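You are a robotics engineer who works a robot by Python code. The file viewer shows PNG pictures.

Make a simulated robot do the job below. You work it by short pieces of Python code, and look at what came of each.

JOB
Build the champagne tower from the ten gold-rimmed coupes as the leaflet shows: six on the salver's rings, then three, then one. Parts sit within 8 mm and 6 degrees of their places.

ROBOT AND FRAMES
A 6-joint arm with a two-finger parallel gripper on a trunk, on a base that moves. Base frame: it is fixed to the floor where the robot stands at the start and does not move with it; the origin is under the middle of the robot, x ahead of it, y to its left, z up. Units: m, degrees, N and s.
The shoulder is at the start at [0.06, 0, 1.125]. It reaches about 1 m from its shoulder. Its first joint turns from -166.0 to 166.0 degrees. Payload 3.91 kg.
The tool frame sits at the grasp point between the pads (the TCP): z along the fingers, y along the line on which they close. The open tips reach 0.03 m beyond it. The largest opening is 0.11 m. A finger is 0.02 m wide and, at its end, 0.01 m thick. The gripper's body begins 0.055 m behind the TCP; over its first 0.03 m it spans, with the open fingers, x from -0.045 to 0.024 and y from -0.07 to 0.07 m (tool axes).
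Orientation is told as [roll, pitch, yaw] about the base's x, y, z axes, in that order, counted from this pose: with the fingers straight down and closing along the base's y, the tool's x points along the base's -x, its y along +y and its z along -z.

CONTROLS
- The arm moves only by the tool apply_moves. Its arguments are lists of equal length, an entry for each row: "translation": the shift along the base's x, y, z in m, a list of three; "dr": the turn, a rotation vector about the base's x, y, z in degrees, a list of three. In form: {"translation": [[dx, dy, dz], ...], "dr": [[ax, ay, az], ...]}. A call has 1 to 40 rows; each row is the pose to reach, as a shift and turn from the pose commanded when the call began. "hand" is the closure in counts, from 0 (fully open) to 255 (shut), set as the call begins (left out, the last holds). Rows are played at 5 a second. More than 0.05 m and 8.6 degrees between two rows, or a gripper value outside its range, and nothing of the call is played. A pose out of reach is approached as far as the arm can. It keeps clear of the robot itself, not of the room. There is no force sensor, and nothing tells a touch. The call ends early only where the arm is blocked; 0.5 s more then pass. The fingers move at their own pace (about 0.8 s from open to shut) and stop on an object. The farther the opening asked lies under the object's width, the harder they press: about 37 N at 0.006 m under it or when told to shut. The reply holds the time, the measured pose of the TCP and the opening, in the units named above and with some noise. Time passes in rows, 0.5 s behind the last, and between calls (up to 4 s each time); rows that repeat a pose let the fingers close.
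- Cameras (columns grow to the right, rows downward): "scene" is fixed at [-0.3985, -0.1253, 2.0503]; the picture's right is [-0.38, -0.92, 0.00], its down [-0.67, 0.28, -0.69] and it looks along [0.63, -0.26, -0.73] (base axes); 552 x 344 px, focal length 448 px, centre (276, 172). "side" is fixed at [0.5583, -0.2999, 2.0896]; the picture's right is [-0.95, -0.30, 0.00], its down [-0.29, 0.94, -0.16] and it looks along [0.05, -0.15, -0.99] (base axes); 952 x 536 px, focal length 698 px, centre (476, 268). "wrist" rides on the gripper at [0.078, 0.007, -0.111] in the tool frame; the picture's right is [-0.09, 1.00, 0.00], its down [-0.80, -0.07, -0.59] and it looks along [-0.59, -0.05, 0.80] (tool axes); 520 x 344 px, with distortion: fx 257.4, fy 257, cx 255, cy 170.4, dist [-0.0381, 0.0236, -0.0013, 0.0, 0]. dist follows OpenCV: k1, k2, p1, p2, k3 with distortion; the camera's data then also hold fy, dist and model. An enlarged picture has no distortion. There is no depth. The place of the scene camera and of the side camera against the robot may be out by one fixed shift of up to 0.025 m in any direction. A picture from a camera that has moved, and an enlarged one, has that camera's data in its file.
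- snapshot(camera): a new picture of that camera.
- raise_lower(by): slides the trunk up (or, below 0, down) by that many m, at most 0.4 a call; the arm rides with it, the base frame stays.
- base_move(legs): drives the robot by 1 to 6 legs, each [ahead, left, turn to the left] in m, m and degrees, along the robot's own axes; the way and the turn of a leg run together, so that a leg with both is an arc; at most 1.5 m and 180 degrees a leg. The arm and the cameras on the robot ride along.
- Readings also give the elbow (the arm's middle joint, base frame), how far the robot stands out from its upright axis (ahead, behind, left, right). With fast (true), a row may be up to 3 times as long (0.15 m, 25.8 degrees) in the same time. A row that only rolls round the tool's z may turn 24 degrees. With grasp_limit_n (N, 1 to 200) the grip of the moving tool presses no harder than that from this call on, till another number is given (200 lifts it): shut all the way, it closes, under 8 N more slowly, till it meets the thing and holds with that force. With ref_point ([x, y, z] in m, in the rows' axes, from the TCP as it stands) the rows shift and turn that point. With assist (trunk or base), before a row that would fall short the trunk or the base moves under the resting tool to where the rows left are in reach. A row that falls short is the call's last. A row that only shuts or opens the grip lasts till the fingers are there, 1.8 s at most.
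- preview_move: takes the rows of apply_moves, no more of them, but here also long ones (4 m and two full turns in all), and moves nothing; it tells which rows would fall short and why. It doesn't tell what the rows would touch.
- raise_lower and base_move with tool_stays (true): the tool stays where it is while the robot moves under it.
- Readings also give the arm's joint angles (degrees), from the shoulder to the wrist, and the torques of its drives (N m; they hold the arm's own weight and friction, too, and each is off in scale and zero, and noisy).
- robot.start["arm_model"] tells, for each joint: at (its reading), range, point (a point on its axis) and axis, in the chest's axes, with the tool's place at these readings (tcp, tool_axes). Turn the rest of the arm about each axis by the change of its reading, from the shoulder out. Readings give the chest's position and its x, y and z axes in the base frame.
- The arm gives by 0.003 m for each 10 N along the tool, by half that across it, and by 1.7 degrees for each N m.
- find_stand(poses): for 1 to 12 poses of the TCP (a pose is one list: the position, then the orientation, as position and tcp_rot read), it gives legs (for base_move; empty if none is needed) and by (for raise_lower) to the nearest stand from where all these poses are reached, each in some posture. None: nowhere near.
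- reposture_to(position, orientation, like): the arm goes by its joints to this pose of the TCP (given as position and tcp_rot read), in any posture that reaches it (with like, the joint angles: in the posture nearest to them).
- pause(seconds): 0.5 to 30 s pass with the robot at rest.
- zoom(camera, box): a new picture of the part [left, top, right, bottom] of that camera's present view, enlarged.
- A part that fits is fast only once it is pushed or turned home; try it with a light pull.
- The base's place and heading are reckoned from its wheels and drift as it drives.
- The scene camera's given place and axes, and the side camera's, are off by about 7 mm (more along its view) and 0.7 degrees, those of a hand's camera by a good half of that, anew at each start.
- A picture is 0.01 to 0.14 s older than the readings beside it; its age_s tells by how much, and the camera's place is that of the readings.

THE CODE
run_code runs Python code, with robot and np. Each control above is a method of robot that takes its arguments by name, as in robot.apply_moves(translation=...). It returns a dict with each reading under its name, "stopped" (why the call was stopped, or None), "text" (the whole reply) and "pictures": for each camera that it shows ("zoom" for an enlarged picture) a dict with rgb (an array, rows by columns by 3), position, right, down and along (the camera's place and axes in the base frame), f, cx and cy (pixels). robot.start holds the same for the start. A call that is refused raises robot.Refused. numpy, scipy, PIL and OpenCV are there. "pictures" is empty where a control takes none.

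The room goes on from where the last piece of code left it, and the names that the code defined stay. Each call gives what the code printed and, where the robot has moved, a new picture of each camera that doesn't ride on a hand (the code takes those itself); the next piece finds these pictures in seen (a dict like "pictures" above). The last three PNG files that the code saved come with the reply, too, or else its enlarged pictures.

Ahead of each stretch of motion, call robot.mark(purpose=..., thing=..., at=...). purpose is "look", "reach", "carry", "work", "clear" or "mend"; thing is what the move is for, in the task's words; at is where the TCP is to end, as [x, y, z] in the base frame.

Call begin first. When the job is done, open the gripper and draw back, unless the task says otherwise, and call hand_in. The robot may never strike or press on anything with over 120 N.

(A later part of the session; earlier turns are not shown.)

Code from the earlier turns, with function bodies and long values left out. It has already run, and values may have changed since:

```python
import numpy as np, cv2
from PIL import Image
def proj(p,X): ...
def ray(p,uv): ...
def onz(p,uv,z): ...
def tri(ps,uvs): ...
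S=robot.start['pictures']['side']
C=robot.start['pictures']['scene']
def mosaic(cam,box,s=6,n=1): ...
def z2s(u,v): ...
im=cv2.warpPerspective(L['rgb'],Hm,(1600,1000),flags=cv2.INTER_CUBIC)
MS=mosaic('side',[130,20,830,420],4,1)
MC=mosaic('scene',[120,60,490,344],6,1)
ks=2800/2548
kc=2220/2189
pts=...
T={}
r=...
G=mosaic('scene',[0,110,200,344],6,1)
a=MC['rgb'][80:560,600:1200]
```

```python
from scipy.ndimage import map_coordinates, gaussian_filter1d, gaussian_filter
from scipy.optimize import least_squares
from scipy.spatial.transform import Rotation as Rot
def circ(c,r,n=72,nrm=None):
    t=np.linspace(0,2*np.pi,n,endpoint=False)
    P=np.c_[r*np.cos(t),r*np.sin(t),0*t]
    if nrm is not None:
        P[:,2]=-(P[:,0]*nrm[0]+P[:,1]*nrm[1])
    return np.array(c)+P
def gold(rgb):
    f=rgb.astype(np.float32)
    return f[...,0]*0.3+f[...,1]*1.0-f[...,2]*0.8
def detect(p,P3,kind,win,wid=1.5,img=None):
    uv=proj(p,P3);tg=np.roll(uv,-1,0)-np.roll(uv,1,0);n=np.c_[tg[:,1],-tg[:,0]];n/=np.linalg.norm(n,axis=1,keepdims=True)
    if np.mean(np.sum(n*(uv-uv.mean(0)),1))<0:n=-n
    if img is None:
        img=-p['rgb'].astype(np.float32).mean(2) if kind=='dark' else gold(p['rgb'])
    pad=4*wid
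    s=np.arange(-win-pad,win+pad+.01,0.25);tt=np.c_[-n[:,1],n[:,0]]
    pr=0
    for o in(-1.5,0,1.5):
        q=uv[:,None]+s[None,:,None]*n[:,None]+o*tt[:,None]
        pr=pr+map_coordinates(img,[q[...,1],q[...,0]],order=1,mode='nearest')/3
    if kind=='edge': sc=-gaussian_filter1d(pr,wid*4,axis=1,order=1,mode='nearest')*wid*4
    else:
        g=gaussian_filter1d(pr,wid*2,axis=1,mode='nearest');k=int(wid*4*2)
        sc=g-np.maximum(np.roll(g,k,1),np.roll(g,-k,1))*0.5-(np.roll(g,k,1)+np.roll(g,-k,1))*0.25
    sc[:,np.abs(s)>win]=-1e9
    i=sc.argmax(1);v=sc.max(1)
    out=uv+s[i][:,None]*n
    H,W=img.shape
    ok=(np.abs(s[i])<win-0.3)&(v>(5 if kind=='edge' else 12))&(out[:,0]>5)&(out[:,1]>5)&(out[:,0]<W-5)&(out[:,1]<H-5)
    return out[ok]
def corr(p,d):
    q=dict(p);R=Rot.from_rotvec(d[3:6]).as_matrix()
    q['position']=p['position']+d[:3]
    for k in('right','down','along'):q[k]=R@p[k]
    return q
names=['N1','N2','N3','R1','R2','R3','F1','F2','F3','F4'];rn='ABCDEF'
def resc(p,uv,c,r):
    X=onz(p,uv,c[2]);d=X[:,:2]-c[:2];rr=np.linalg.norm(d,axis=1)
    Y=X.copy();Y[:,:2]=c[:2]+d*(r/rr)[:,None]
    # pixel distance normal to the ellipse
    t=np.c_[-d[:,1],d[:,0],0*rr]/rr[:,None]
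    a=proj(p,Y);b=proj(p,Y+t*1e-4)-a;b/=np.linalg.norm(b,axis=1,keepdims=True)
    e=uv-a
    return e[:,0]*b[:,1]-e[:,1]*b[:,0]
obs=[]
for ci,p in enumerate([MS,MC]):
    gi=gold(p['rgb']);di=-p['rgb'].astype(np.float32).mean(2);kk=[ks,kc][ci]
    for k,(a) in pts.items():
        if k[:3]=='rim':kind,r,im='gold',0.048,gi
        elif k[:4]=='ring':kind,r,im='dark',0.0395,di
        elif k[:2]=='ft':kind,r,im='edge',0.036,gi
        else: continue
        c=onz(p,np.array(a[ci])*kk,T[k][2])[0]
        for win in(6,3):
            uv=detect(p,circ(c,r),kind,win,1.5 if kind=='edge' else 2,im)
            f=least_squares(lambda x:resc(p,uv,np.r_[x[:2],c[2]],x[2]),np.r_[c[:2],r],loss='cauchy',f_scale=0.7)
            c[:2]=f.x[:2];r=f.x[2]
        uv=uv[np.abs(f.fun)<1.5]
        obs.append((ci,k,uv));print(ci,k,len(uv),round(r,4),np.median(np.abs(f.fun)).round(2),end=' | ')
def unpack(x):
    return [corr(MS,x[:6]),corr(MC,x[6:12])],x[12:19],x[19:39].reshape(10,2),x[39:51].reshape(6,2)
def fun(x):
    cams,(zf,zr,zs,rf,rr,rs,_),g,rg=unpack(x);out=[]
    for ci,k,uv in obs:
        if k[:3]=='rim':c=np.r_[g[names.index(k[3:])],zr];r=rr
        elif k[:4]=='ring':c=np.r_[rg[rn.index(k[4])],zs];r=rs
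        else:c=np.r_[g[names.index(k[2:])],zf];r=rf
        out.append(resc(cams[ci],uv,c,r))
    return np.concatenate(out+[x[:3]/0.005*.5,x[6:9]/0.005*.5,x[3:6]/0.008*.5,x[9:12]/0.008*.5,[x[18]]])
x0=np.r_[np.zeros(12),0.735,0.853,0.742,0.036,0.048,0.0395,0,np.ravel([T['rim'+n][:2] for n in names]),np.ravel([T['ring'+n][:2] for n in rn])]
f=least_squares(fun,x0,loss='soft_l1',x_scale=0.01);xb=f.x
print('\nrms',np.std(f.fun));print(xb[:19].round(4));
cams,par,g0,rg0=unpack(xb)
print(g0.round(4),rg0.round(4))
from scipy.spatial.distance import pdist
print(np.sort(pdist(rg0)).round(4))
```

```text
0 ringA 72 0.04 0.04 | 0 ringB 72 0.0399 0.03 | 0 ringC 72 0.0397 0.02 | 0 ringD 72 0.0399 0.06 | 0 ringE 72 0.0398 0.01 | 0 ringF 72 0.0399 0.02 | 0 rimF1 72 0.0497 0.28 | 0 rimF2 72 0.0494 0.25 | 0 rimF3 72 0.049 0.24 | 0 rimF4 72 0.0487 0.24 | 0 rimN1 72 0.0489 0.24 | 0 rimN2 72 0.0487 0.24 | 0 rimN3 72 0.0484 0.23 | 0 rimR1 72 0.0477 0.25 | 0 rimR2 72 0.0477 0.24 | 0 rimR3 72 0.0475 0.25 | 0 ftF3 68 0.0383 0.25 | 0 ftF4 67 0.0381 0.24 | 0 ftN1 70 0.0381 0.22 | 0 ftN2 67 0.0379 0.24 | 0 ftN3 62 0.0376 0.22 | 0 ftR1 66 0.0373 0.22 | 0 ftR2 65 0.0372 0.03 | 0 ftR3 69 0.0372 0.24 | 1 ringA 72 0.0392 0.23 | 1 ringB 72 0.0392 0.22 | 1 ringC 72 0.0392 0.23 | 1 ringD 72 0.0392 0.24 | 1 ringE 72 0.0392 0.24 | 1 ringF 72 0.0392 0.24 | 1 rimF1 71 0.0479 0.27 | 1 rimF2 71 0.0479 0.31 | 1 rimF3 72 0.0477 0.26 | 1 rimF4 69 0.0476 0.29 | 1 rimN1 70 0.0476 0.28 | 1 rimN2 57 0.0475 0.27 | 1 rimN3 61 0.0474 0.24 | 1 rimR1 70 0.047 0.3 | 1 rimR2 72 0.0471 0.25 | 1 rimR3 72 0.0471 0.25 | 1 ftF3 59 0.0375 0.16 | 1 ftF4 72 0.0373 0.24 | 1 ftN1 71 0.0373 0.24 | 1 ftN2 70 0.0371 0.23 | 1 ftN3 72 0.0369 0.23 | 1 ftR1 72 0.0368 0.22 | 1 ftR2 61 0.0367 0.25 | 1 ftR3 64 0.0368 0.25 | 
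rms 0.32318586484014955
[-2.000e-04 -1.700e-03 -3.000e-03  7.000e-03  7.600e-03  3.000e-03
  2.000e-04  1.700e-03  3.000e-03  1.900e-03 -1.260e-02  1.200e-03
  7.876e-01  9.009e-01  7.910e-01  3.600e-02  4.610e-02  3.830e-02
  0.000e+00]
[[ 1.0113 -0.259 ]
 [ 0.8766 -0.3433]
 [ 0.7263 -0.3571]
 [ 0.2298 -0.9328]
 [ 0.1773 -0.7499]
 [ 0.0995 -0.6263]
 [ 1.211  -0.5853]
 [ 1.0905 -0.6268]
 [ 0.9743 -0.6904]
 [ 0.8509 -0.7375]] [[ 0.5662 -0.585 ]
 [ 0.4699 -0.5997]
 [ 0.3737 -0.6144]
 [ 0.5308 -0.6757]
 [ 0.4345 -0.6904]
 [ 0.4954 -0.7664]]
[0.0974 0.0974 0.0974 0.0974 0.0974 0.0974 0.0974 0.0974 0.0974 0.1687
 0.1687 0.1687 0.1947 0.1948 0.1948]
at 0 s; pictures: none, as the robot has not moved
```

```python
c0,c1=corr(S,xb[:6]),corr(C,xb[6:12])
fl=np.array([(166,233),(901,142),(1623,50),(2477,620),(1855,1440)])*ks/4+[130,20]
fl=np.r_[fl,[(426,446),(207,471),(866,386)]]
X=onz(c0,fl,0);print(X.round(3));print(proj(c1,X).round(1))
print(((proj(c1,X)-[120,60])*6/kc).round())
AM=robot.start['arm_model']
JI=[0,1,3,4,5,6]
ap=np.array(AM['point']);aa=np.array(AM['axis']);at=np.array(AM['at']);rngs=np.array(AM['range'])
def fk(q,allp=False):
    R=np.eye(3);t=np.zeros(3);P=[]
    for j in JI:
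        P.append((R@ap[j]+t,R@aa[j]))
        Rj=Rot.from_rotvec(aa[j]/np.linalg.norm(aa[j])*np.radians(q[j]-at[j])).as_matrix()
        t=t+R@(ap[j]-Rj@ap[j]);R=R@Rj
    pos=R@np.array(AM['tcp'])+t;M=R@np.array(AM['tool_axes']).T
    return (pos,M,P) if allp else (pos,M)
for q in ([0]*7,[0,90,0,0,0,0,0]):
    pos,M,P=fk(q,True);print(pos.round(3),[ (a.round(3).tolist(),b.round(2).tolist()) for a,b in P])
```

```text
[[ 1.724 -0.887  0.   ]
 [ 1.145 -1.159  0.   ]
 [ 0.57  -1.432  0.   ]
 [-0.266 -1.157  0.   ]
 [ 0.056 -0.341  0.   ]
 [ 0.626 -0.07   0.   ]
 [ 1.207  0.187  0.   ]
 [-0.56  -0.626  0.   ]]
[[262.7 142.9]
 [338.3 190. ]
 [432.5 248.3]
 [500.2 427.8]
 [286.1 432. ]
 [186.1 331.9]
 [112.9 253.8]
 [436.3 585.7]]
[[ 844.  490.]
 [1292.  769.]
 [1849. 1114.]
 [2249. 2176.]
 [ 983. 2201.]
 [ 391. 1608.]
 [ -42. 1147.]
 [1871. 3110.]]
[ 0.058 -0.065  0.995] [([0.059, -0.0, -0.18], [0.0, 0.0, -1.0]), ([0.059, -0.0, 0.0], [0.0, 1.0, 0.0]), ([0.008, -0.0, 0.43], [0.0, 1.0, 0.0]), ([0.058, -0.0, 0.545], [-0.0, -0.0, 1.0]), ([0.058, -0.065, 0.79], [0.0, 1.0, 0.0]), ([0.058, -0.065, 0.86], [-0.0, -0.0, 1.0])]
[ 1.054e+00 -6.500e-02  1.000e-03] [([0.059, -0.0, -0.18], [0.0, 0.0, -1.0]), ([0.059, -0.0, 0.0], [0.0, 1.0, 0.0]), ([0.489, -0.0, 0.051], [0.0, 1.0, 0.0]), ([0.604, -0.0, 0.001], [1.0, -0.0, 0.0]), ([0.849, -0.065, 0.001], [0.0, 1.0, 0.0]), ([0.919, -0.065, 0.001], [1.0, -0.0, 0.0])]
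at 0 s; pictures: none, as the robot has not moved
```

```python
FS=mosaic('side',[0,0,952,536],3,1);FC=mosaic('scene',[0,0,552,344],4,1)
gp=np.array([1.145,-1.159,np.arctan2(.272,.579),0.637])
def gridpts(gp,axis,i,s):
    e=np.array([[np.cos(gp[2]),np.sin(gp[2])],[-np.sin(gp[2]),np.cos(gp[2])]])
    P=gp[:2]+i*gp[3]*e[axis]+s[:,None]*e[1-axis]
    return np.c_[P,0*s]
def linedet(p,P3,win):
    uv=proj(p,P3);H,W=p['rgb'].shape[:2]
    tg=np.gradient(uv,axis=0);n=np.c_[tg[:,1],-tg[:,0]];n/=np.linalg.norm(n,axis=1,keepdims=True)
    ok=(uv[:,0]>30)&(uv[:,1]>30)&(uv[:,0]<W-30)&(uv[:,1]<H-30)&((P3-p['position'])@p['along']>0.5)
    uv=uv[ok];n=n[ok]
    if len(uv)==0:return uv
    img=p['gray'];s=np.arange(-win-6,win+6.1,.25);tt=np.c_[-n[:,1],n[:,0]];pr=0
    for o in(-4,-2,0,2,4):
        q=uv[:,None]+s[None,:,None]*n[:,None]+o*tt[:,None];pr=pr+map_coordinates(img,[q[...,1],q[...,0]],order=1)/5
    g=gaussian_filter1d(pr,3,axis=1);bg=np.maximum(np.roll(g,16,1),np.roll(g,-16,1));sc=g-bg;sc[:,np.abs(s)>win]=-99
    i=sc.argmax(1);ok=(sc.max(1)>18)&(bg[np.arange(len(i)),i]<45)
    return (uv+s[i][:,None]*n)[ok]
for p in(FS,FC):p['gray']=p['rgb'].astype(np.float32).mean(2)
def lres(p,uv,gp,axis,i):
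    a=proj(p,gridpts(gp,axis,i,np.array([0,0.3])));d=a[1]-a[0];d/=np.linalg.norm(d);e=uv-a[0]
    return e[:,0]*d[1]-e[:,1]*d[0]
xx=np.r_[xb,gp]
for win in(30,8,3):
    lobs=[]
    for ci,p in enumerate([FS,FC]):
        q=corr(p,xx[6*ci:6*ci+6])
        for axis in(0,1):
            for i in range(-4,5):
                uv=linedet(q,gridpts(xx[-4:],axis,i,np.arange(-3,3,0.04)),win)
                if len(uv)>5:lobs.append((ci,axis,i,uv))
    def fun2(x):
        cc=[corr(FS,x[:6]),corr(FC,x[6:12])]
        return np.concatenate([fun(x[:51])]+[lres(cc[ci],uv,x[-4:],axis,i) for ci,axis,i,uv in lobs])
    f=least_squares(fun2,xx,loss='cauchy',f_scale=1.0,x_scale=0.01);xx=f.x
    print(win,sum(len(o[3]) for o in lobs),np.median(np.abs(f.fun[-500:])),xx[:19].round(4),xx[-4:].round(4))
cams,par,g0,rg0=unpack(xx)
print(g0.round(4),rg0.round(4),np.sort(pdist(rg0))[:9].mean())
```

```text
30 507 0.16085843846818726 [ 0.     -0.0018 -0.0029  0.007   0.0075  0.0031 -0.      0.0018  0.0028
  0.0018 -0.0127  0.0013  0.7868  0.9001  0.7902  0.036   0.0461  0.0383
  0.    ] [ 1.1478 -1.1591  0.4405  0.638 ]
8 339 0.0956086644338967 [ 1.000e-04 -1.700e-03 -3.000e-03  7.100e-03  7.500e-03  3.000e-03
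 -1.000e-04  1.700e-03  2.800e-03  2.000e-03 -1.270e-02  1.200e-03
  7.865e-01  8.999e-01  7.899e-01  3.600e-02  4.610e-02  3.830e-02
  0.000e+00] [ 1.1475 -1.1588  0.4403  0.638 ]
3 339 0.032458090898103364 [ 1.000e-04 -1.700e-03 -3.000e-03  7.000e-03  7.500e-03  3.000e-03
 -1.000e-04  1.700e-03  2.800e-03  2.000e-03 -1.270e-02  1.200e-03
  7.865e-01  8.999e-01  7.899e-01  3.600e-02  4.610e-02  3.830e-02
  0.000e+00] [ 1.1475 -1.159   0.4403  0.638 ]
[[ 1.0121 -0.259 ]
 [ 0.8774 -0.3433]
 [ 0.7269 -0.3571]
 [ 0.23   -0.9332]
 [ 0.1774 -0.7502]
 [ 0.0996 -0.6265]
 [ 1.212  -0.5856]
 [ 1.0914 -0.6271]
 [ 0.9751 -0.6907]
 [ 0.8516 -0.7378]] [[ 0.5666 -0.5852]
 [ 0.4703 -0.5999]
 [ 0.374  -0.6146]
 [ 0.5312 -0.676 ]
 [ 0.4349 -0.6907]
 [ 0.4958 -0.7667]] 0.09745667697574374
at 0 s; pictures: 116_zoom.png, 117_zoom.png, 118_zoom.png
```

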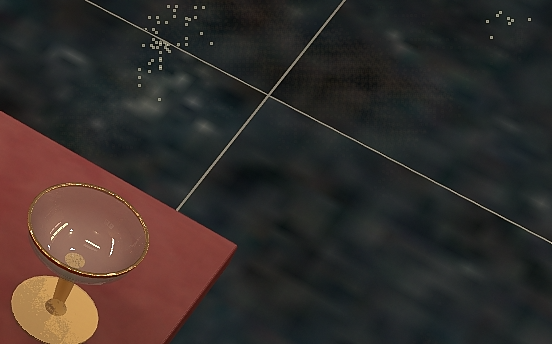

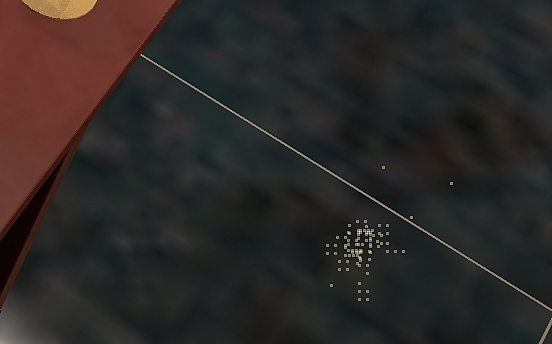

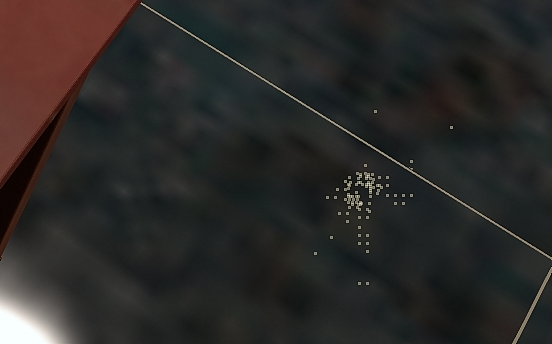

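```python
dS,dC=xx[:6].copy(),xx[6:12].copy()
ZF,ZR,ZS,RF,RR,RS=par[:6]
for k in list(pts)[:7]:
    a,b=pts[k];X,r=tri(cams,[np.array(a)*ks,np.array(b)*kc]);T[k]=X;print(k,X.round(4),np.round(r,1).tolist())
ZT=0.785
tc=onz(cams[0],np.array([(152,1441),(2499,1121),(2275,37),(78,312)])*ks,ZT);print(tc.round(3))
d=tc[0]-tc[1];TH=np.arctan2(d[1],d[0]);print(np.degrees(TH))
U=np.array([np.cos(TH),np.sin(TH)]);V=np.array([-U[1],U[0]])
def uvw(X):X=np.array(X);return np.stack([X[...,:2]@U,X[...,:2]@V],-1)
print(uvw(tc).round(3))
for n,g in zip(names,g0):print(n,uvw(g).round(3))
for n,g in zip(rn,rg0):print(n,uvw(g).round(3))
for k in list(pts)[2:7]:print(k,uvw(T[k]).round(3))
W0=robot.snapshot(camera='wrist')['pictures']['wrist']
def draw(p,curves,s=3,name='o.png',col=(0,255,255)):
    im=cv2.resize(p['rgb'],None,fx=s,fy=s,interpolation=cv2.INTER_CUBIC)
    for P in curves:
        P=np.atleast_2d(P);Q=P-p['position'];z=Q@p['along'];ok=z>0.3*np.linalg.norm(Q,axis=1)
        for u in (proj(p,P)[ok]+0.5)*s-0.5:
            if abs(u).max()<5000:cv2.circle(im,(int(round(u[0])),int(round(u[1]))),1,col,-1)
    Image.fromarray(im).save(name)
cur=[np.linspace(tc[i],tc[(i+1)%4],100) for i in range(4)]+[circ(np.r_[g,ZF],RF) for g in g0]+[gridpts(xx[-4:],a,i,np.arange(-3,3,0.03)) for a in(0,1) for i in range(-4,5)]
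draw(W0,cur)
```

```text
tabNL [ 1.0602 -0.0686  0.783 ] [[0.7, -1.0], [-1.0, 0.1]]
tabFR [ 0.2267 -1.1235  0.784 ] [[-0.2, 0.3], [0.3, 0.0]]
leafTL [ 1.1129 -0.3649  1.0498] [[0.9, -1.5], [-1.1, 0.1]]
leafTR [ 0.7309 -0.5443  1.0519] [[0.3, -0.8], [-0.6, 0.2]]
leafbNL [ 1.0955 -0.3273  0.7864] [[0.3, -0.6], [-0.6, 0.1]]
leafbNR [ 0.7136 -0.5071  0.7881] [[0.3, -0.7], [-0.6, 0.3]]
leafbFR [ 0.7966 -0.6813  0.7866] [[-0.8, 1.5], [1.1, -0.3]]
[[ 1.06  -0.068  0.785]
 [-0.027 -0.58   0.785]
 [ 0.227 -1.123  0.785]
 [ 1.314 -0.61   0.785]]
25.23059304444732
[[ 0.929 -0.513]
 [-0.272 -0.513]
 [-0.273 -1.113]
 [ 0.929 -1.112]]
N1 [ 0.805 -0.666]
N2 [ 0.647 -0.685]
N3 [ 0.505 -0.633]
R1 [-0.19  -0.942]
R2 [-0.159 -0.754]
R3 [-0.177 -0.609]
F1 [ 0.847 -1.046]
F2 [ 0.72  -1.032]
F3 [ 0.588 -1.04 ]
F4 [ 0.456 -1.03 ]
A [ 0.263 -0.771]
B [ 0.17  -0.743]
C [ 0.076 -0.715]
D [ 0.192 -0.838]
E [ 0.099 -0.81 ]
F [ 0.122 -0.905]
leafTL [ 0.851 -0.804]
leafTR [ 0.429 -0.804]
leafbNL [ 0.851 -0.763]
leafbNR [ 0.429 -0.763]
leafbFR [ 0.43  -0.956]
at 0 s; pictures: o.png
```

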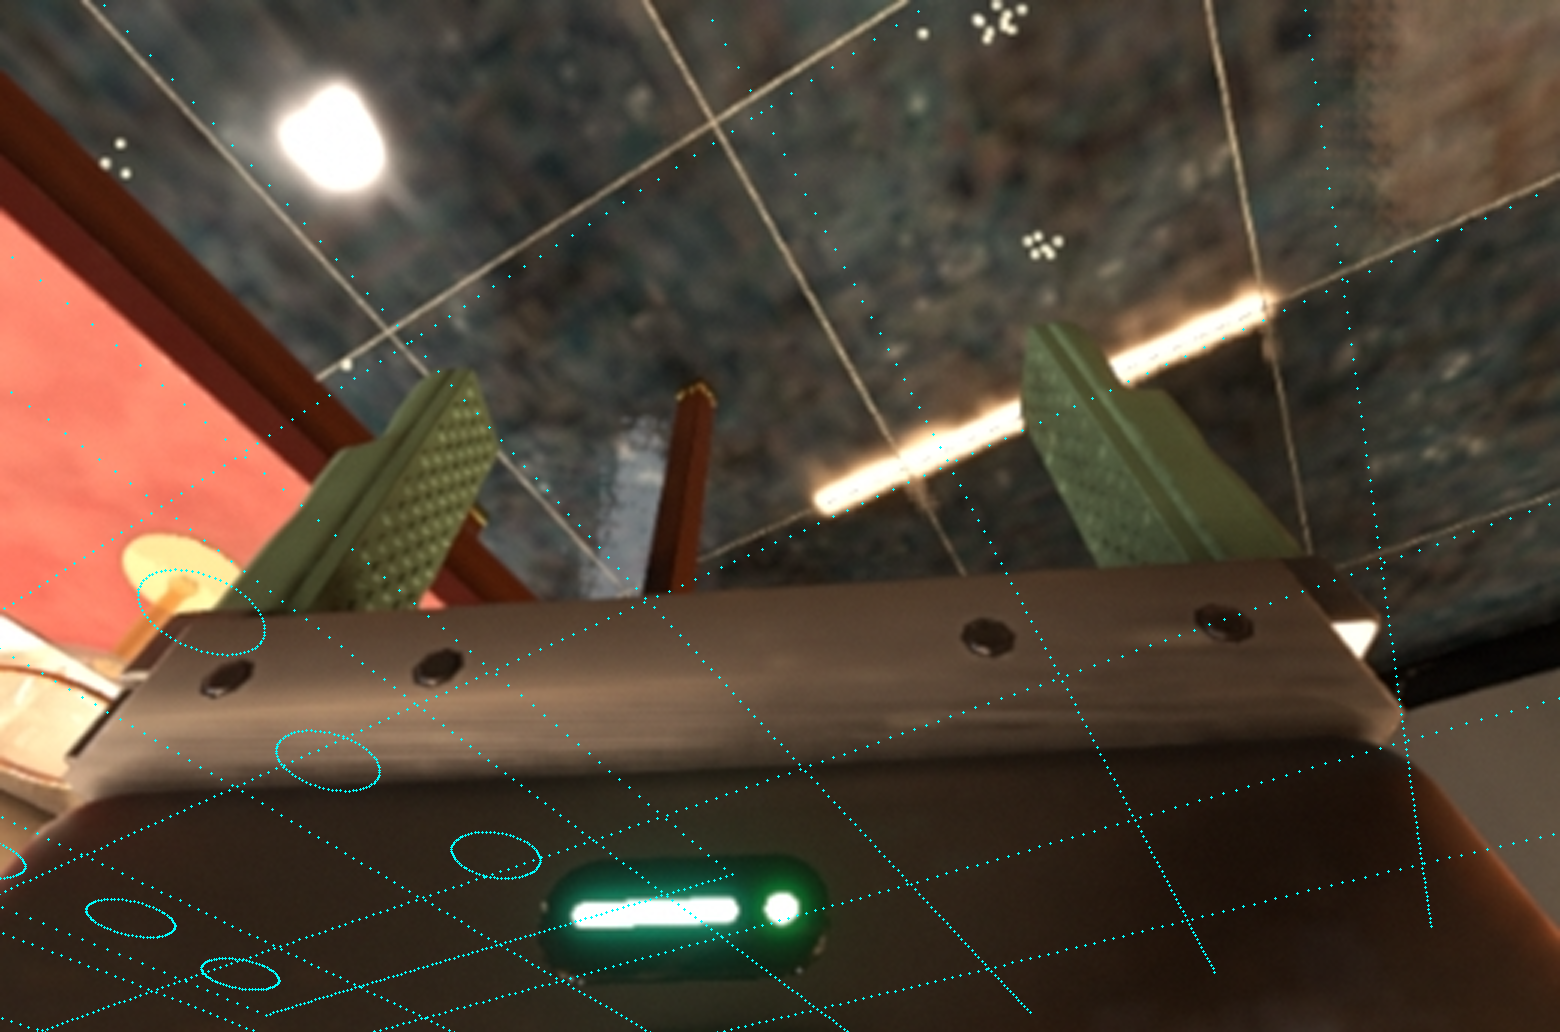

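```python
q=(np.array([(712,122),(388,333),(1265,300),(908,462)])+.5)/3-.5
X=onz(W0,q,0);print(X.round(3),uvw(X).round(3))
gp=xx[-4:];print(uvw(gp[:2])[0]+np.arange(-3,3)*gp[3],uvw(gp[:2])[1]+np.arange(-1,4)*gp[3])
print(uvw(onz(W0,(np.array([(0,205),(310,485),(182,575)])+.5)/3-.5,ZT)))
print(W0['position'],W0['along'])
draw(corr(C,dC),cur,s=3,name='o.png')
```

```text
[[ 0.61  -0.071  0.   ]
 [ 0.86  -0.613  0.   ]
 [ 0.926  0.735  0.   ]
 [ 1.172  0.197  0.   ]] [[ 0.522 -0.324]
 [ 0.516 -0.921]
 [ 1.15   0.27 ]
 [ 1.144 -0.321]]
[-1.36999395 -0.73198263 -0.0939713   0.54404002  1.18205135  1.82006267] [-2.17555758 -1.53754625 -0.89953493 -0.26152361  0.37648772]
[[ 0.30772756 -0.49539747]
 [ 0.47392524 -0.49823577]
 [ 0.47939412 -0.61726789]]
[0.4308 0.0175 1.1255] [ 0.5911 -0.0533 -0.8048]
at 0 s; pictures: o.png
```

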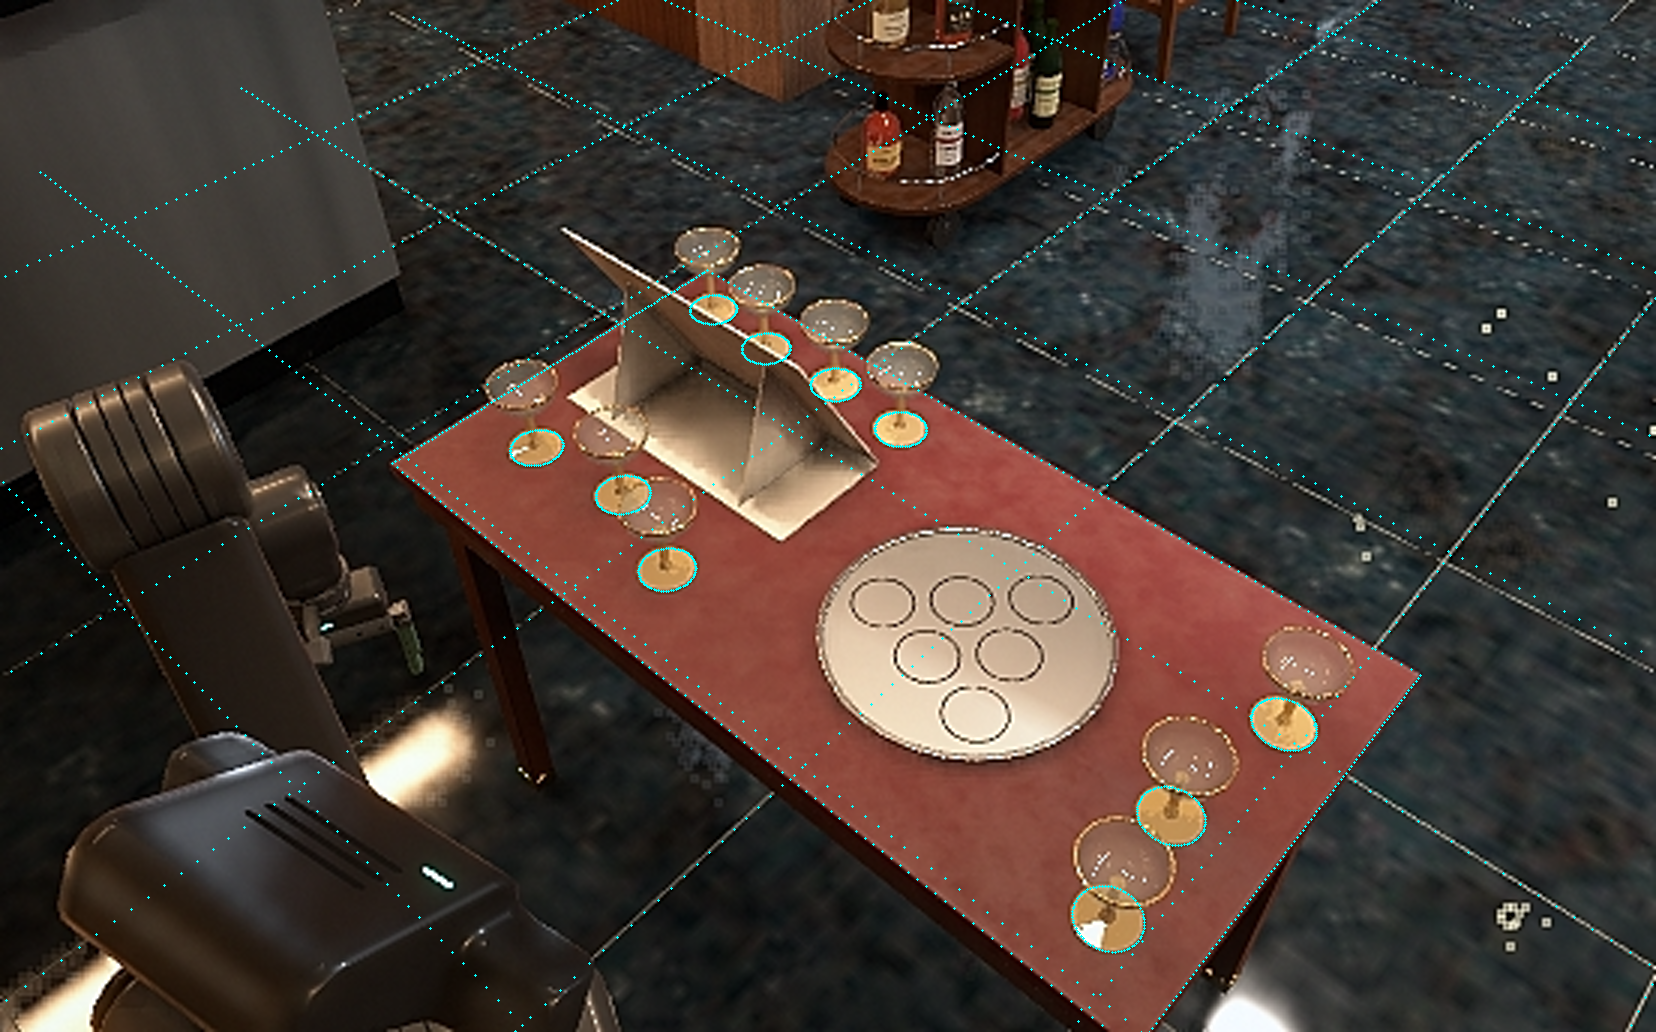

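```python
def gridpts(gp,axis,i,s):
    e=np.array([[np.cos(gp[2]),np.sin(gp[2])],[-np.sin(gp[2]),np.cos(gp[2])]])
    P=gp[:2]+i*gp[3+axis]*e[axis]+s[:,None]*e[1-axis]
    return np.c_[P,0*s]
xx=np.r_[xx[:55],0.60]
for win in(30,8,3):
    lobs=[]
    for ci,p in enumerate([FS,FC]):
        q=corr(p,xx[6*ci:6*ci+6])
        for axis in(0,1):
            for i in range(-4,5):
                uv=linedet(q,gridpts(xx[-5:],axis,i,np.arange(-3,3,0.04)),win)
                if len(uv)>5:lobs.append((ci,axis,i,uv))
    def fun2(x):
        cc=[corr(FS,x[:6]),corr(FC,x[6:12])]
        return np.concatenate([fun(x[:51])]+[lres(cc[ci],uv,x[-5:],axis,i) for ci,axis,i,uv in lobs])
    f=least_squares(fun2,xx,loss='cauchy',f_scale=1.0,x_scale=0.01);xx=f.x
print(win,sum(len(o[3]) for o in lobs),np.median(np.abs(f.fun[-500:])),xx[:19].round(4),xx[-5:].round(4))
cams,par,g0,rg0=unpack(xx);dS,dC=xx[:6].copy(),xx[6:12].copy();ZF,ZR,ZS,RF,RR,RS=par[:6];gp=xx[-5:]
def gx(i,j):return np.r_[gp[:2]+i*gp[3]*U+j*gp[4]*V,0]
P=np.array([gx(0,2),gx(0,1),gx(1,3),gx(1,2),np.r_[g0[2],ZF]])
q=(np.array([(712,122),(388,333),(1265,300),(908,462),(182,575)])+.5)/3-.5
def fw(x):
    p=corr(W0,x);e=(np.array([(0,205),(310,485)])+.5)/3-.5
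    return np.r_[(proj(p,P)-q).ravel(),(uvw(onz(p,e,ZT))[:,1]+0.513)*500]
f=least_squares(fw,np.zeros(6));print(f.x.round(4),f.fun.round(1))
# obstacles on the floor
c1=corr(C,dC)
for n,u in dict(counter=(400,305),counter2=(250,390),cart1=(940,243),cart2=(850,215),cart3=(1105,138),wood=(783,100),chair=(1165,82)).items():
    print(n,uvw(onz(c1,np.array(u)/3,0)).round(2))
print('view corners',uvw(onz(c1,[(552,344),(552,170),(552,0),(400,344)],0)).round(2),uvw(onz(corr(S,dS),[(952,0),(952,536),(0,0),(0,536)],0)).round(2))
```

```text
3 593 0.003504216654924619 [ 1.000e-04 -1.700e-03 -3.000e-03  7.200e-03  7.600e-03  2.900e-03
 -1.000e-04  1.700e-03  2.800e-03  2.100e-03 -1.270e-02  1.200e-03
  7.864e-01  8.998e-01  7.898e-01  3.600e-02  4.610e-02  3.830e-02
 -0.000e+00] [ 1.1475 -1.1587  0.4402  0.638   0.6029]
[ 0.0234  0.003   0.0094  0.0013 -0.0013  0.003 ] [-0.4 -0.9 -0.2  0.2  0.3  0.1 -0.3  1.3  0.4 -0.4  0.8 -0.5]
counter [[ 2.22 -1.22]]
counter2 [[ 2.21 -0.79]]
cart1 [[ 1.38 -2.33]]
cart2 [[ 1.65 -2.27]]
cart3 [[ 1.36 -3.06]]
wood [[ 2.21 -2.59]]
chair [[ 1.41 -3.45]]
view corners [[-0.77 -1.43]
 [-0.36 -2.58]
 [ 0.48 -5.01]
 [-0.25 -0.96]] [[-1.32 -1.49]
 [-0.92  0.12]
 [ 1.72 -1.89]
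 [ 1.77 -0.25]]
at 0 s; pictures: none, as the robot has not moved
```

```python
def Rtool(psi,phi):
    a,b=np.radians(psi),np.radians(phi)
    z=np.array([np.cos(b)*np.cos(a),np.cos(b)*np.sin(a),-np.sin(b)]);x=np.array([np.sin(b)*np.cos(a),np.sin(b)*np.sin(a),np.cos(b)])
    return np.c_[x,np.cross(z,x),z]
R00=np.diag([-1.,1,-1])
def rpy2R(r):return Rot.from_euler('xyz',r,degrees=True).as_matrix()@R00
def R2rpy(R):return Rot.from_matrix(R@R00.T).as_euler('xyz',degrees=True)
def Rz(a):return Rot.from_euler('z',a,degrees=True).as_matrix()
def ik(pos,R,chest,q0):
    cp,cR=chest;p=cR.T@(pos-cp);M=cR.T@R
    def e(x):
        q=np.zeros(7);q[JI]=x;a,B=fk(q)
        return np.r_[a-p,0.3*Rot.from_matrix(B@M.T).as_rotvec()]
    f=least_squares(e,np.array(q0,float)[JI],method='lm');q=np.zeros(7);q[JI]=f.x
    return q,np.linalg.norm(f.fun)
def xy(u,v):return u*U+v*V
OFF=np.array([0.02,0.003,0.006])
PHI=22;ZG=0.042;DS=0.008
H0=np.degrees(TH)-90
bxy=xy(0.15,-0.11)
for cz in(1.126,1.0):
  ch=(np.r_[bxy,cz],Rz(-60))
  print('chest z',cz)
  for n,g,h in [('N3',g0[2],70),('N2',g0[1],75),('N1',g0[0],80),('F',rg0[5],44),('D',rg0[3],44),('A',rg0[0],44),('C',rg0[2],44),('R3',g0[5],5),('R2',g0[4],5),('R1',g0[3],10)]:
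    R=Rtool(H0+h,PHI);p=np.r_[g,ZT+ZG]-OFF-DS*R[:,2]
    s=''
    for q0 in([0,50,0,80,-60,-50,-130],[0,50,0,80,60,-50,130],[0,50,0,80,120,50,50],[0,50,0,80,-120,50,-50]):
        q,e=ik(p,R,ch,q0);q=(q+180)%360-180
        t=str(q[JI].round().astype(int).tolist())
        if e<1e-4 and t not in s:s+=t
    print(n,s)
# profile
c=np.r_[g0[9],ZT];p=cams[1]
prof=[(0.036,0.0),(0.036,0.002),(0.008,0.006),(0.0055,0.012),(0.0063,0.042),(0.0052,0.062),(0.008,0.072),(0.025,0.08),(0.04,0.095),(0.047,0.115)]
q=dict(p);u=proj(p,c+[0,0,0.06])[0].astype(int);q['rgb']=p['rgb'][u[1]-130:u[1]+130,u[0]-110:u[0]+110];q['cx']=p['cx']-(u[0]-110);q['cy']=p['cy']-(u[1]-130)
d=c-p['position'];s_=np.array([-d[1],d[0],0]);s_/=np.linalg.norm(s_)
draw(q,[np.array([c+[0,0,z]+s_*r for r in(-0.01,-0.005,0.005,0.01)]) for z in np.arange(0,0.08,0.01)]+[circ(c+[0,0,z],r) for r,z in prof[7:]],s=5)
```

```text
chest z 1.126
N3 [-22, 79, 100, -43, -67, -179][-11, 76, 86, 118, 58, 17]
N2 [-32, 81, 79, -46, -53, -165][-24, 79, 64, 114, 47, 36]
N1 [-43, 87, 58, -49, -41, -152][-37, 85, 44, 107, 37, 53]
F [21, 86, 64, -76, -56, -148][23, 84, 47, 90, 55, 55]
D [14, 81, 81, -61, -58, -163][19, 79, 65, 102, 54, 39]
A [5, 79, 94, -47, -63, -174][14, 77, 79, 115, 55, 24]
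C [33, 79, 95, -75, -66, -174][36, 77, 77, 93, 64, 28]
R3 [58, 79, 98, -59, -66, -177][64, 76, 81, 105, 60, 23]
R2 [43, 81, 83, -49, -56, -167][50, 78, 68, 112, 50, 34]
R1 [38, 94, 40, -72, -42, -133][39, 91, 26, 87, 41, 73]
chest z 1.0
N3 [-22, 61, 109, -47, -60, -172][-12, 58, 93, 113, 53, 29]
N2 [-31, 66, 87, -51, -49, -157][-25, 64, 71, 107, 43, 47]
N1 [-42, 73, 67, -55, -38, -145][-38, 71, 52, 98, 34, 64]
F [22, 72, 72, -80, -55, -141][22, 69, 55, 86, 55, 63]
D [15, 66, 89, -66, -55, -155][18, 64, 72, 96, 52, 49]
A [6, 62, 102, -51, -57, -167][13, 60, 86, 109, 51, 35]
C [34, 62, 103, -79, -64, -164][35, 60, 85, 89, 63, 39]
R3 [58, 61, 107, -63, -62, -168][63, 59, 89, 100, 57, 35]
R2 [43, 65, 91, -54, -52, -159][49, 63, 75, 105, 47, 45]
R1 [38, 80, 50, -77, -41, -127][39, 77, 35, 82, 41, 81]
at 0 s; pictures: o.png
```

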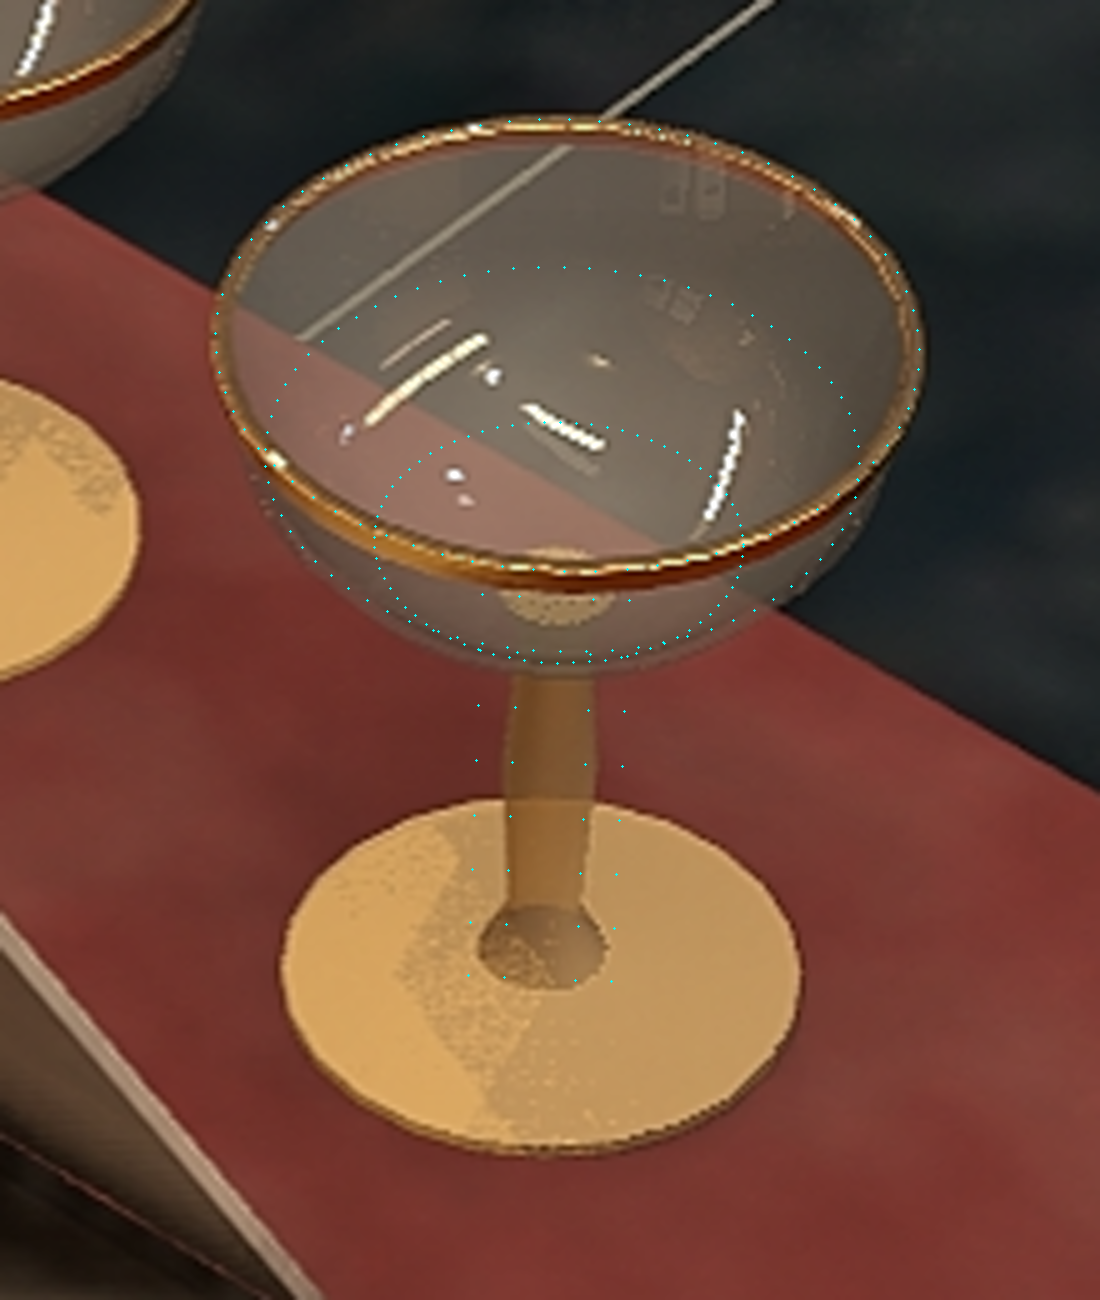

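```python
def armpts(q,ch):
    pos,M,P=fk(q,True);cp,cR=ch
    sh,el,f0,w=P[1][0],P[2][0],P[3][0],P[4][0]
    f1=f0+P[3][1]*((w-f0)@P[3][1])
    return [cp+cR@a for a in(sh,el,f0,f1,w,pos)]
ch=(np.r_[bxy,1.126],Rz(-60))
for n,g,h in [('N3',g0[2],70),('N2',g0[1],75),('N1',g0[0],80),('F',rg0[5],44),('A',rg0[0],44),('C',rg0[2],44),('R3',g0[5],5),('R1',g0[3],10)]:
    R=Rtool(H0+h,PHI);p=np.r_[g,ZT+ZG]-OFF-DS*R[:,2]
    q,e=ik(p,R,ch,[0,70,0,70,100,50,40])
    print(n,q.round(),[np.r_[uvw(a),a[2]].round(3).tolist() for a in armpts(q,ch)[1:]])
print(R2rpy(Rtool(H0+70,22)))
print(robot.find_stand(poses=[list(np.r_[g0[0],ZT+ZG]-OFF)+list(R2rpy(Rtool(H0+80,22))),list(np.r_[g0[3],ZT+ZG]-OFF)+list(R2rpy(Rtool(H0+10,22))),list(np.r_[rg0[5],ZT+ZG]-OFF)+list(R2rpy(Rtool(H0+44,22)))])['text'])
```

```text
N3 [-11.  76.   0.  86. 118.  58.  17.] [[0.268, -0.559, 1.276], [0.265, -0.547, 1.151], [0.286, -0.62, 0.919], [0.3, -0.559, 0.901], [0.479, -0.624, 0.824]]
N2 [-24.  79.   0.  64. 114.  47.  36.] [[0.354, -0.53, 1.256], [0.367, -0.555, 1.133], [0.437, -0.682, 0.936], [0.437, -0.628, 0.901], [0.621, -0.677, 0.824]]
N1 [-37.  85.   0.  44. 107.  37.  53.] [[0.438, -0.483, 1.215], [0.477, -0.526, 1.104], [0.604, -0.667, 0.949], [0.591, -0.625, 0.901], [0.779, -0.658, 0.824]]
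F [23. 84.  0. 47. 90. 55. 55.] [[0.025, -0.57, 1.224], [0.008, -0.622, 1.11], [-0.048, -0.797, 0.95], [-0.035, -0.757, 0.901], [0.097, -0.894, 0.824]]
A [ 14.  77.   0.  79. 115.  55.  24.] [[0.087, -0.57, 1.274], [0.087, -0.572, 1.148], [0.071, -0.671, 0.925], [0.107, -0.623, 0.901], [0.239, -0.76, 0.824]]
C [36. 77.  0. 77. 93. 64. 28.] [[-0.055, -0.517, 1.274], [-0.058, -0.523, 1.149], [-0.113, -0.616, 0.93], [-0.08, -0.567, 0.901], [0.052, -0.704, 0.824]]
R3 [ 64.  76.   0.  81. 105.  60.  23.] [[-0.195, -0.375, 1.277], [-0.193, -0.374, 1.151], [-0.272, -0.421, 0.925], [-0.213, -0.406, 0.901], [-0.197, -0.596, 0.824]]
R1 [39. 91.  0. 26. 87. 41. 73.] [[-0.09, -0.523, 1.168], [-0.135, -0.589, 1.071], [-0.258, -0.768, 0.959], [-0.243, -0.742, 0.901], [-0.21, -0.929, 0.824]]
[   0.           68.         -174.76940696]
legs: [[0.225, -0.225, 0.0]]
by: 0.0
at 0 s; pictures: scene, side
```

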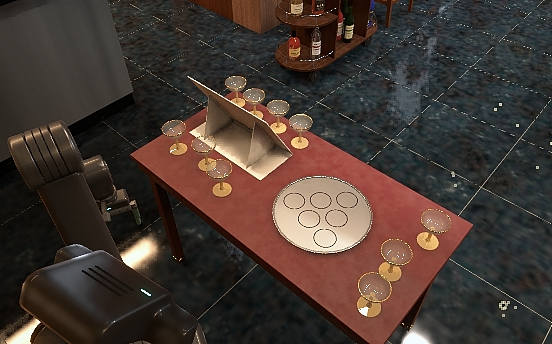

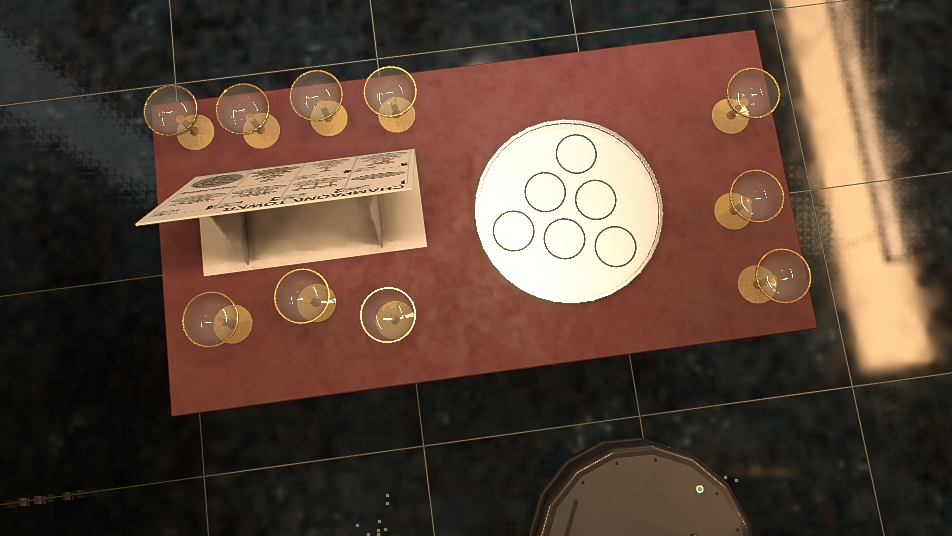

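```python
def leg(d,turn):
    t=np.radians(turn)
    if abs(t)<1e-6:return [float(d[0]),float(d[1]),0.]
    Vm=np.array([[np.sin(t),-(1-np.cos(t))],[1-np.cos(t),np.sin(t)]])/t
    a=np.linalg.solve(Vm,d);return [float(a[0]),float(a[1]),float(turn)]
bxy=xy(0.13,-0.11)
lg=leg(bxy,H0);print(bxy,lg)
robot.mark(purpose='reach',thing='coupe',at=[*(bxy+0.51*np.array([np.cos(np.radians(H0)),np.sin(np.radians(H0))])).tolist(),1.012])
r=robot.base_move(legs=[lg]);print(r['text'])
last=r
```

```text
[ 0.16448681 -0.04409185] [0.17150721058617366, 0.05367787263721973, -64.76940695555268]
time_s: 3.2
position: [0.3877, -0.5035, 1.0131]
tcp_rot: [-0.1, 0.1, -65.4]
width: 0.1101
joint angles: [-9.8, 36.3, 0.0, 96.7, 0.0, 47.1, 9.8]
joint torques: [-0.84, -20.84, 0.38, -2.98, -1.17, 0.06, 0.11]
elbow: [0.3127, -0.2774, 1.5014]
trunk travel left (down, up): [-0.54, 0.0]
robot x, y, heading: [0.1633, -0.0402, -65.5]
stands out: [0.554, 0.28, 0.28, 0.28]
chest position: [0.1644, -0.0465, 1.1248]
chest axes: [[0.4169, -0.9089, -0.0013], [0.9089, 0.4169, 0.0], [0.0006, -0.0012, 1.0]]
at 3 s; pictures: scene, side
```

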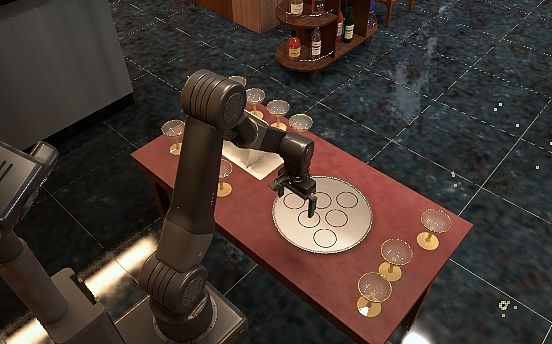

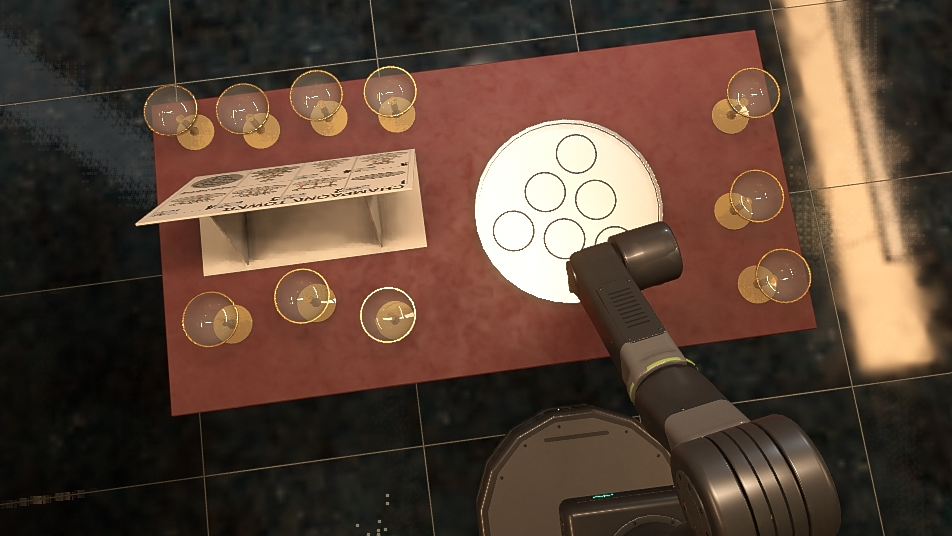

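```python
rs=[robot.snapshot(camera='wrist') for _ in range(6)]
print(rs[0].keys())
for r in rs:print(r.get('position'),r.get('tcp_rot'),r.get('robot x, y, heading'),r.get('chest position'),r['pictures']['wrist']['position'],r['pictures']['wrist']['along'])
W1=rs[0]['pictures']['wrist']
cur=[np.linspace(tc[i],tc[(i+1)%4],100) for i in range(4)]+[circ(np.r_[g,ZF],RF) for g in g0]+[circ(np.r_[g,ZS],RS) for g in rg0]
draw(corr(W1,np.r_[0.0234,0.003,0.0094,0,0,0]),cur)
Gc=mosaic('scene',[260,160,340,235],6,1);Image.fromarray(cv2.resize((255*(Gc['rgb']/255.)**0.6).astype(np.uint8),None,fx=2,fy=2)).save('g.png')
```

```text
dict_keys(['stopped', 'text', 'taken', 'pictures'])
None None None None [ 0.3611 -0.4287  1.126 ] [ 0.1977 -0.559  -0.8052]
None None None None [ 0.3611 -0.4287  1.126 ] [ 0.1977 -0.559  -0.8052]
None None None None [ 0.3611 -0.4287  1.126 ] [ 0.1977 -0.559  -0.8052]
None None None None [ 0.3611 -0.4287  1.126 ] [ 0.1977 -0.559  -0.8052]
None None None None [ 0.3611 -0.4287  1.126 ] [ 0.1977 -0.559  -0.8052]
None None None None [ 0.3611 -0.4287  1.126 ] [ 0.1977 -0.559  -0.8052]
at 3 s; pictures: o.png, g.png
```

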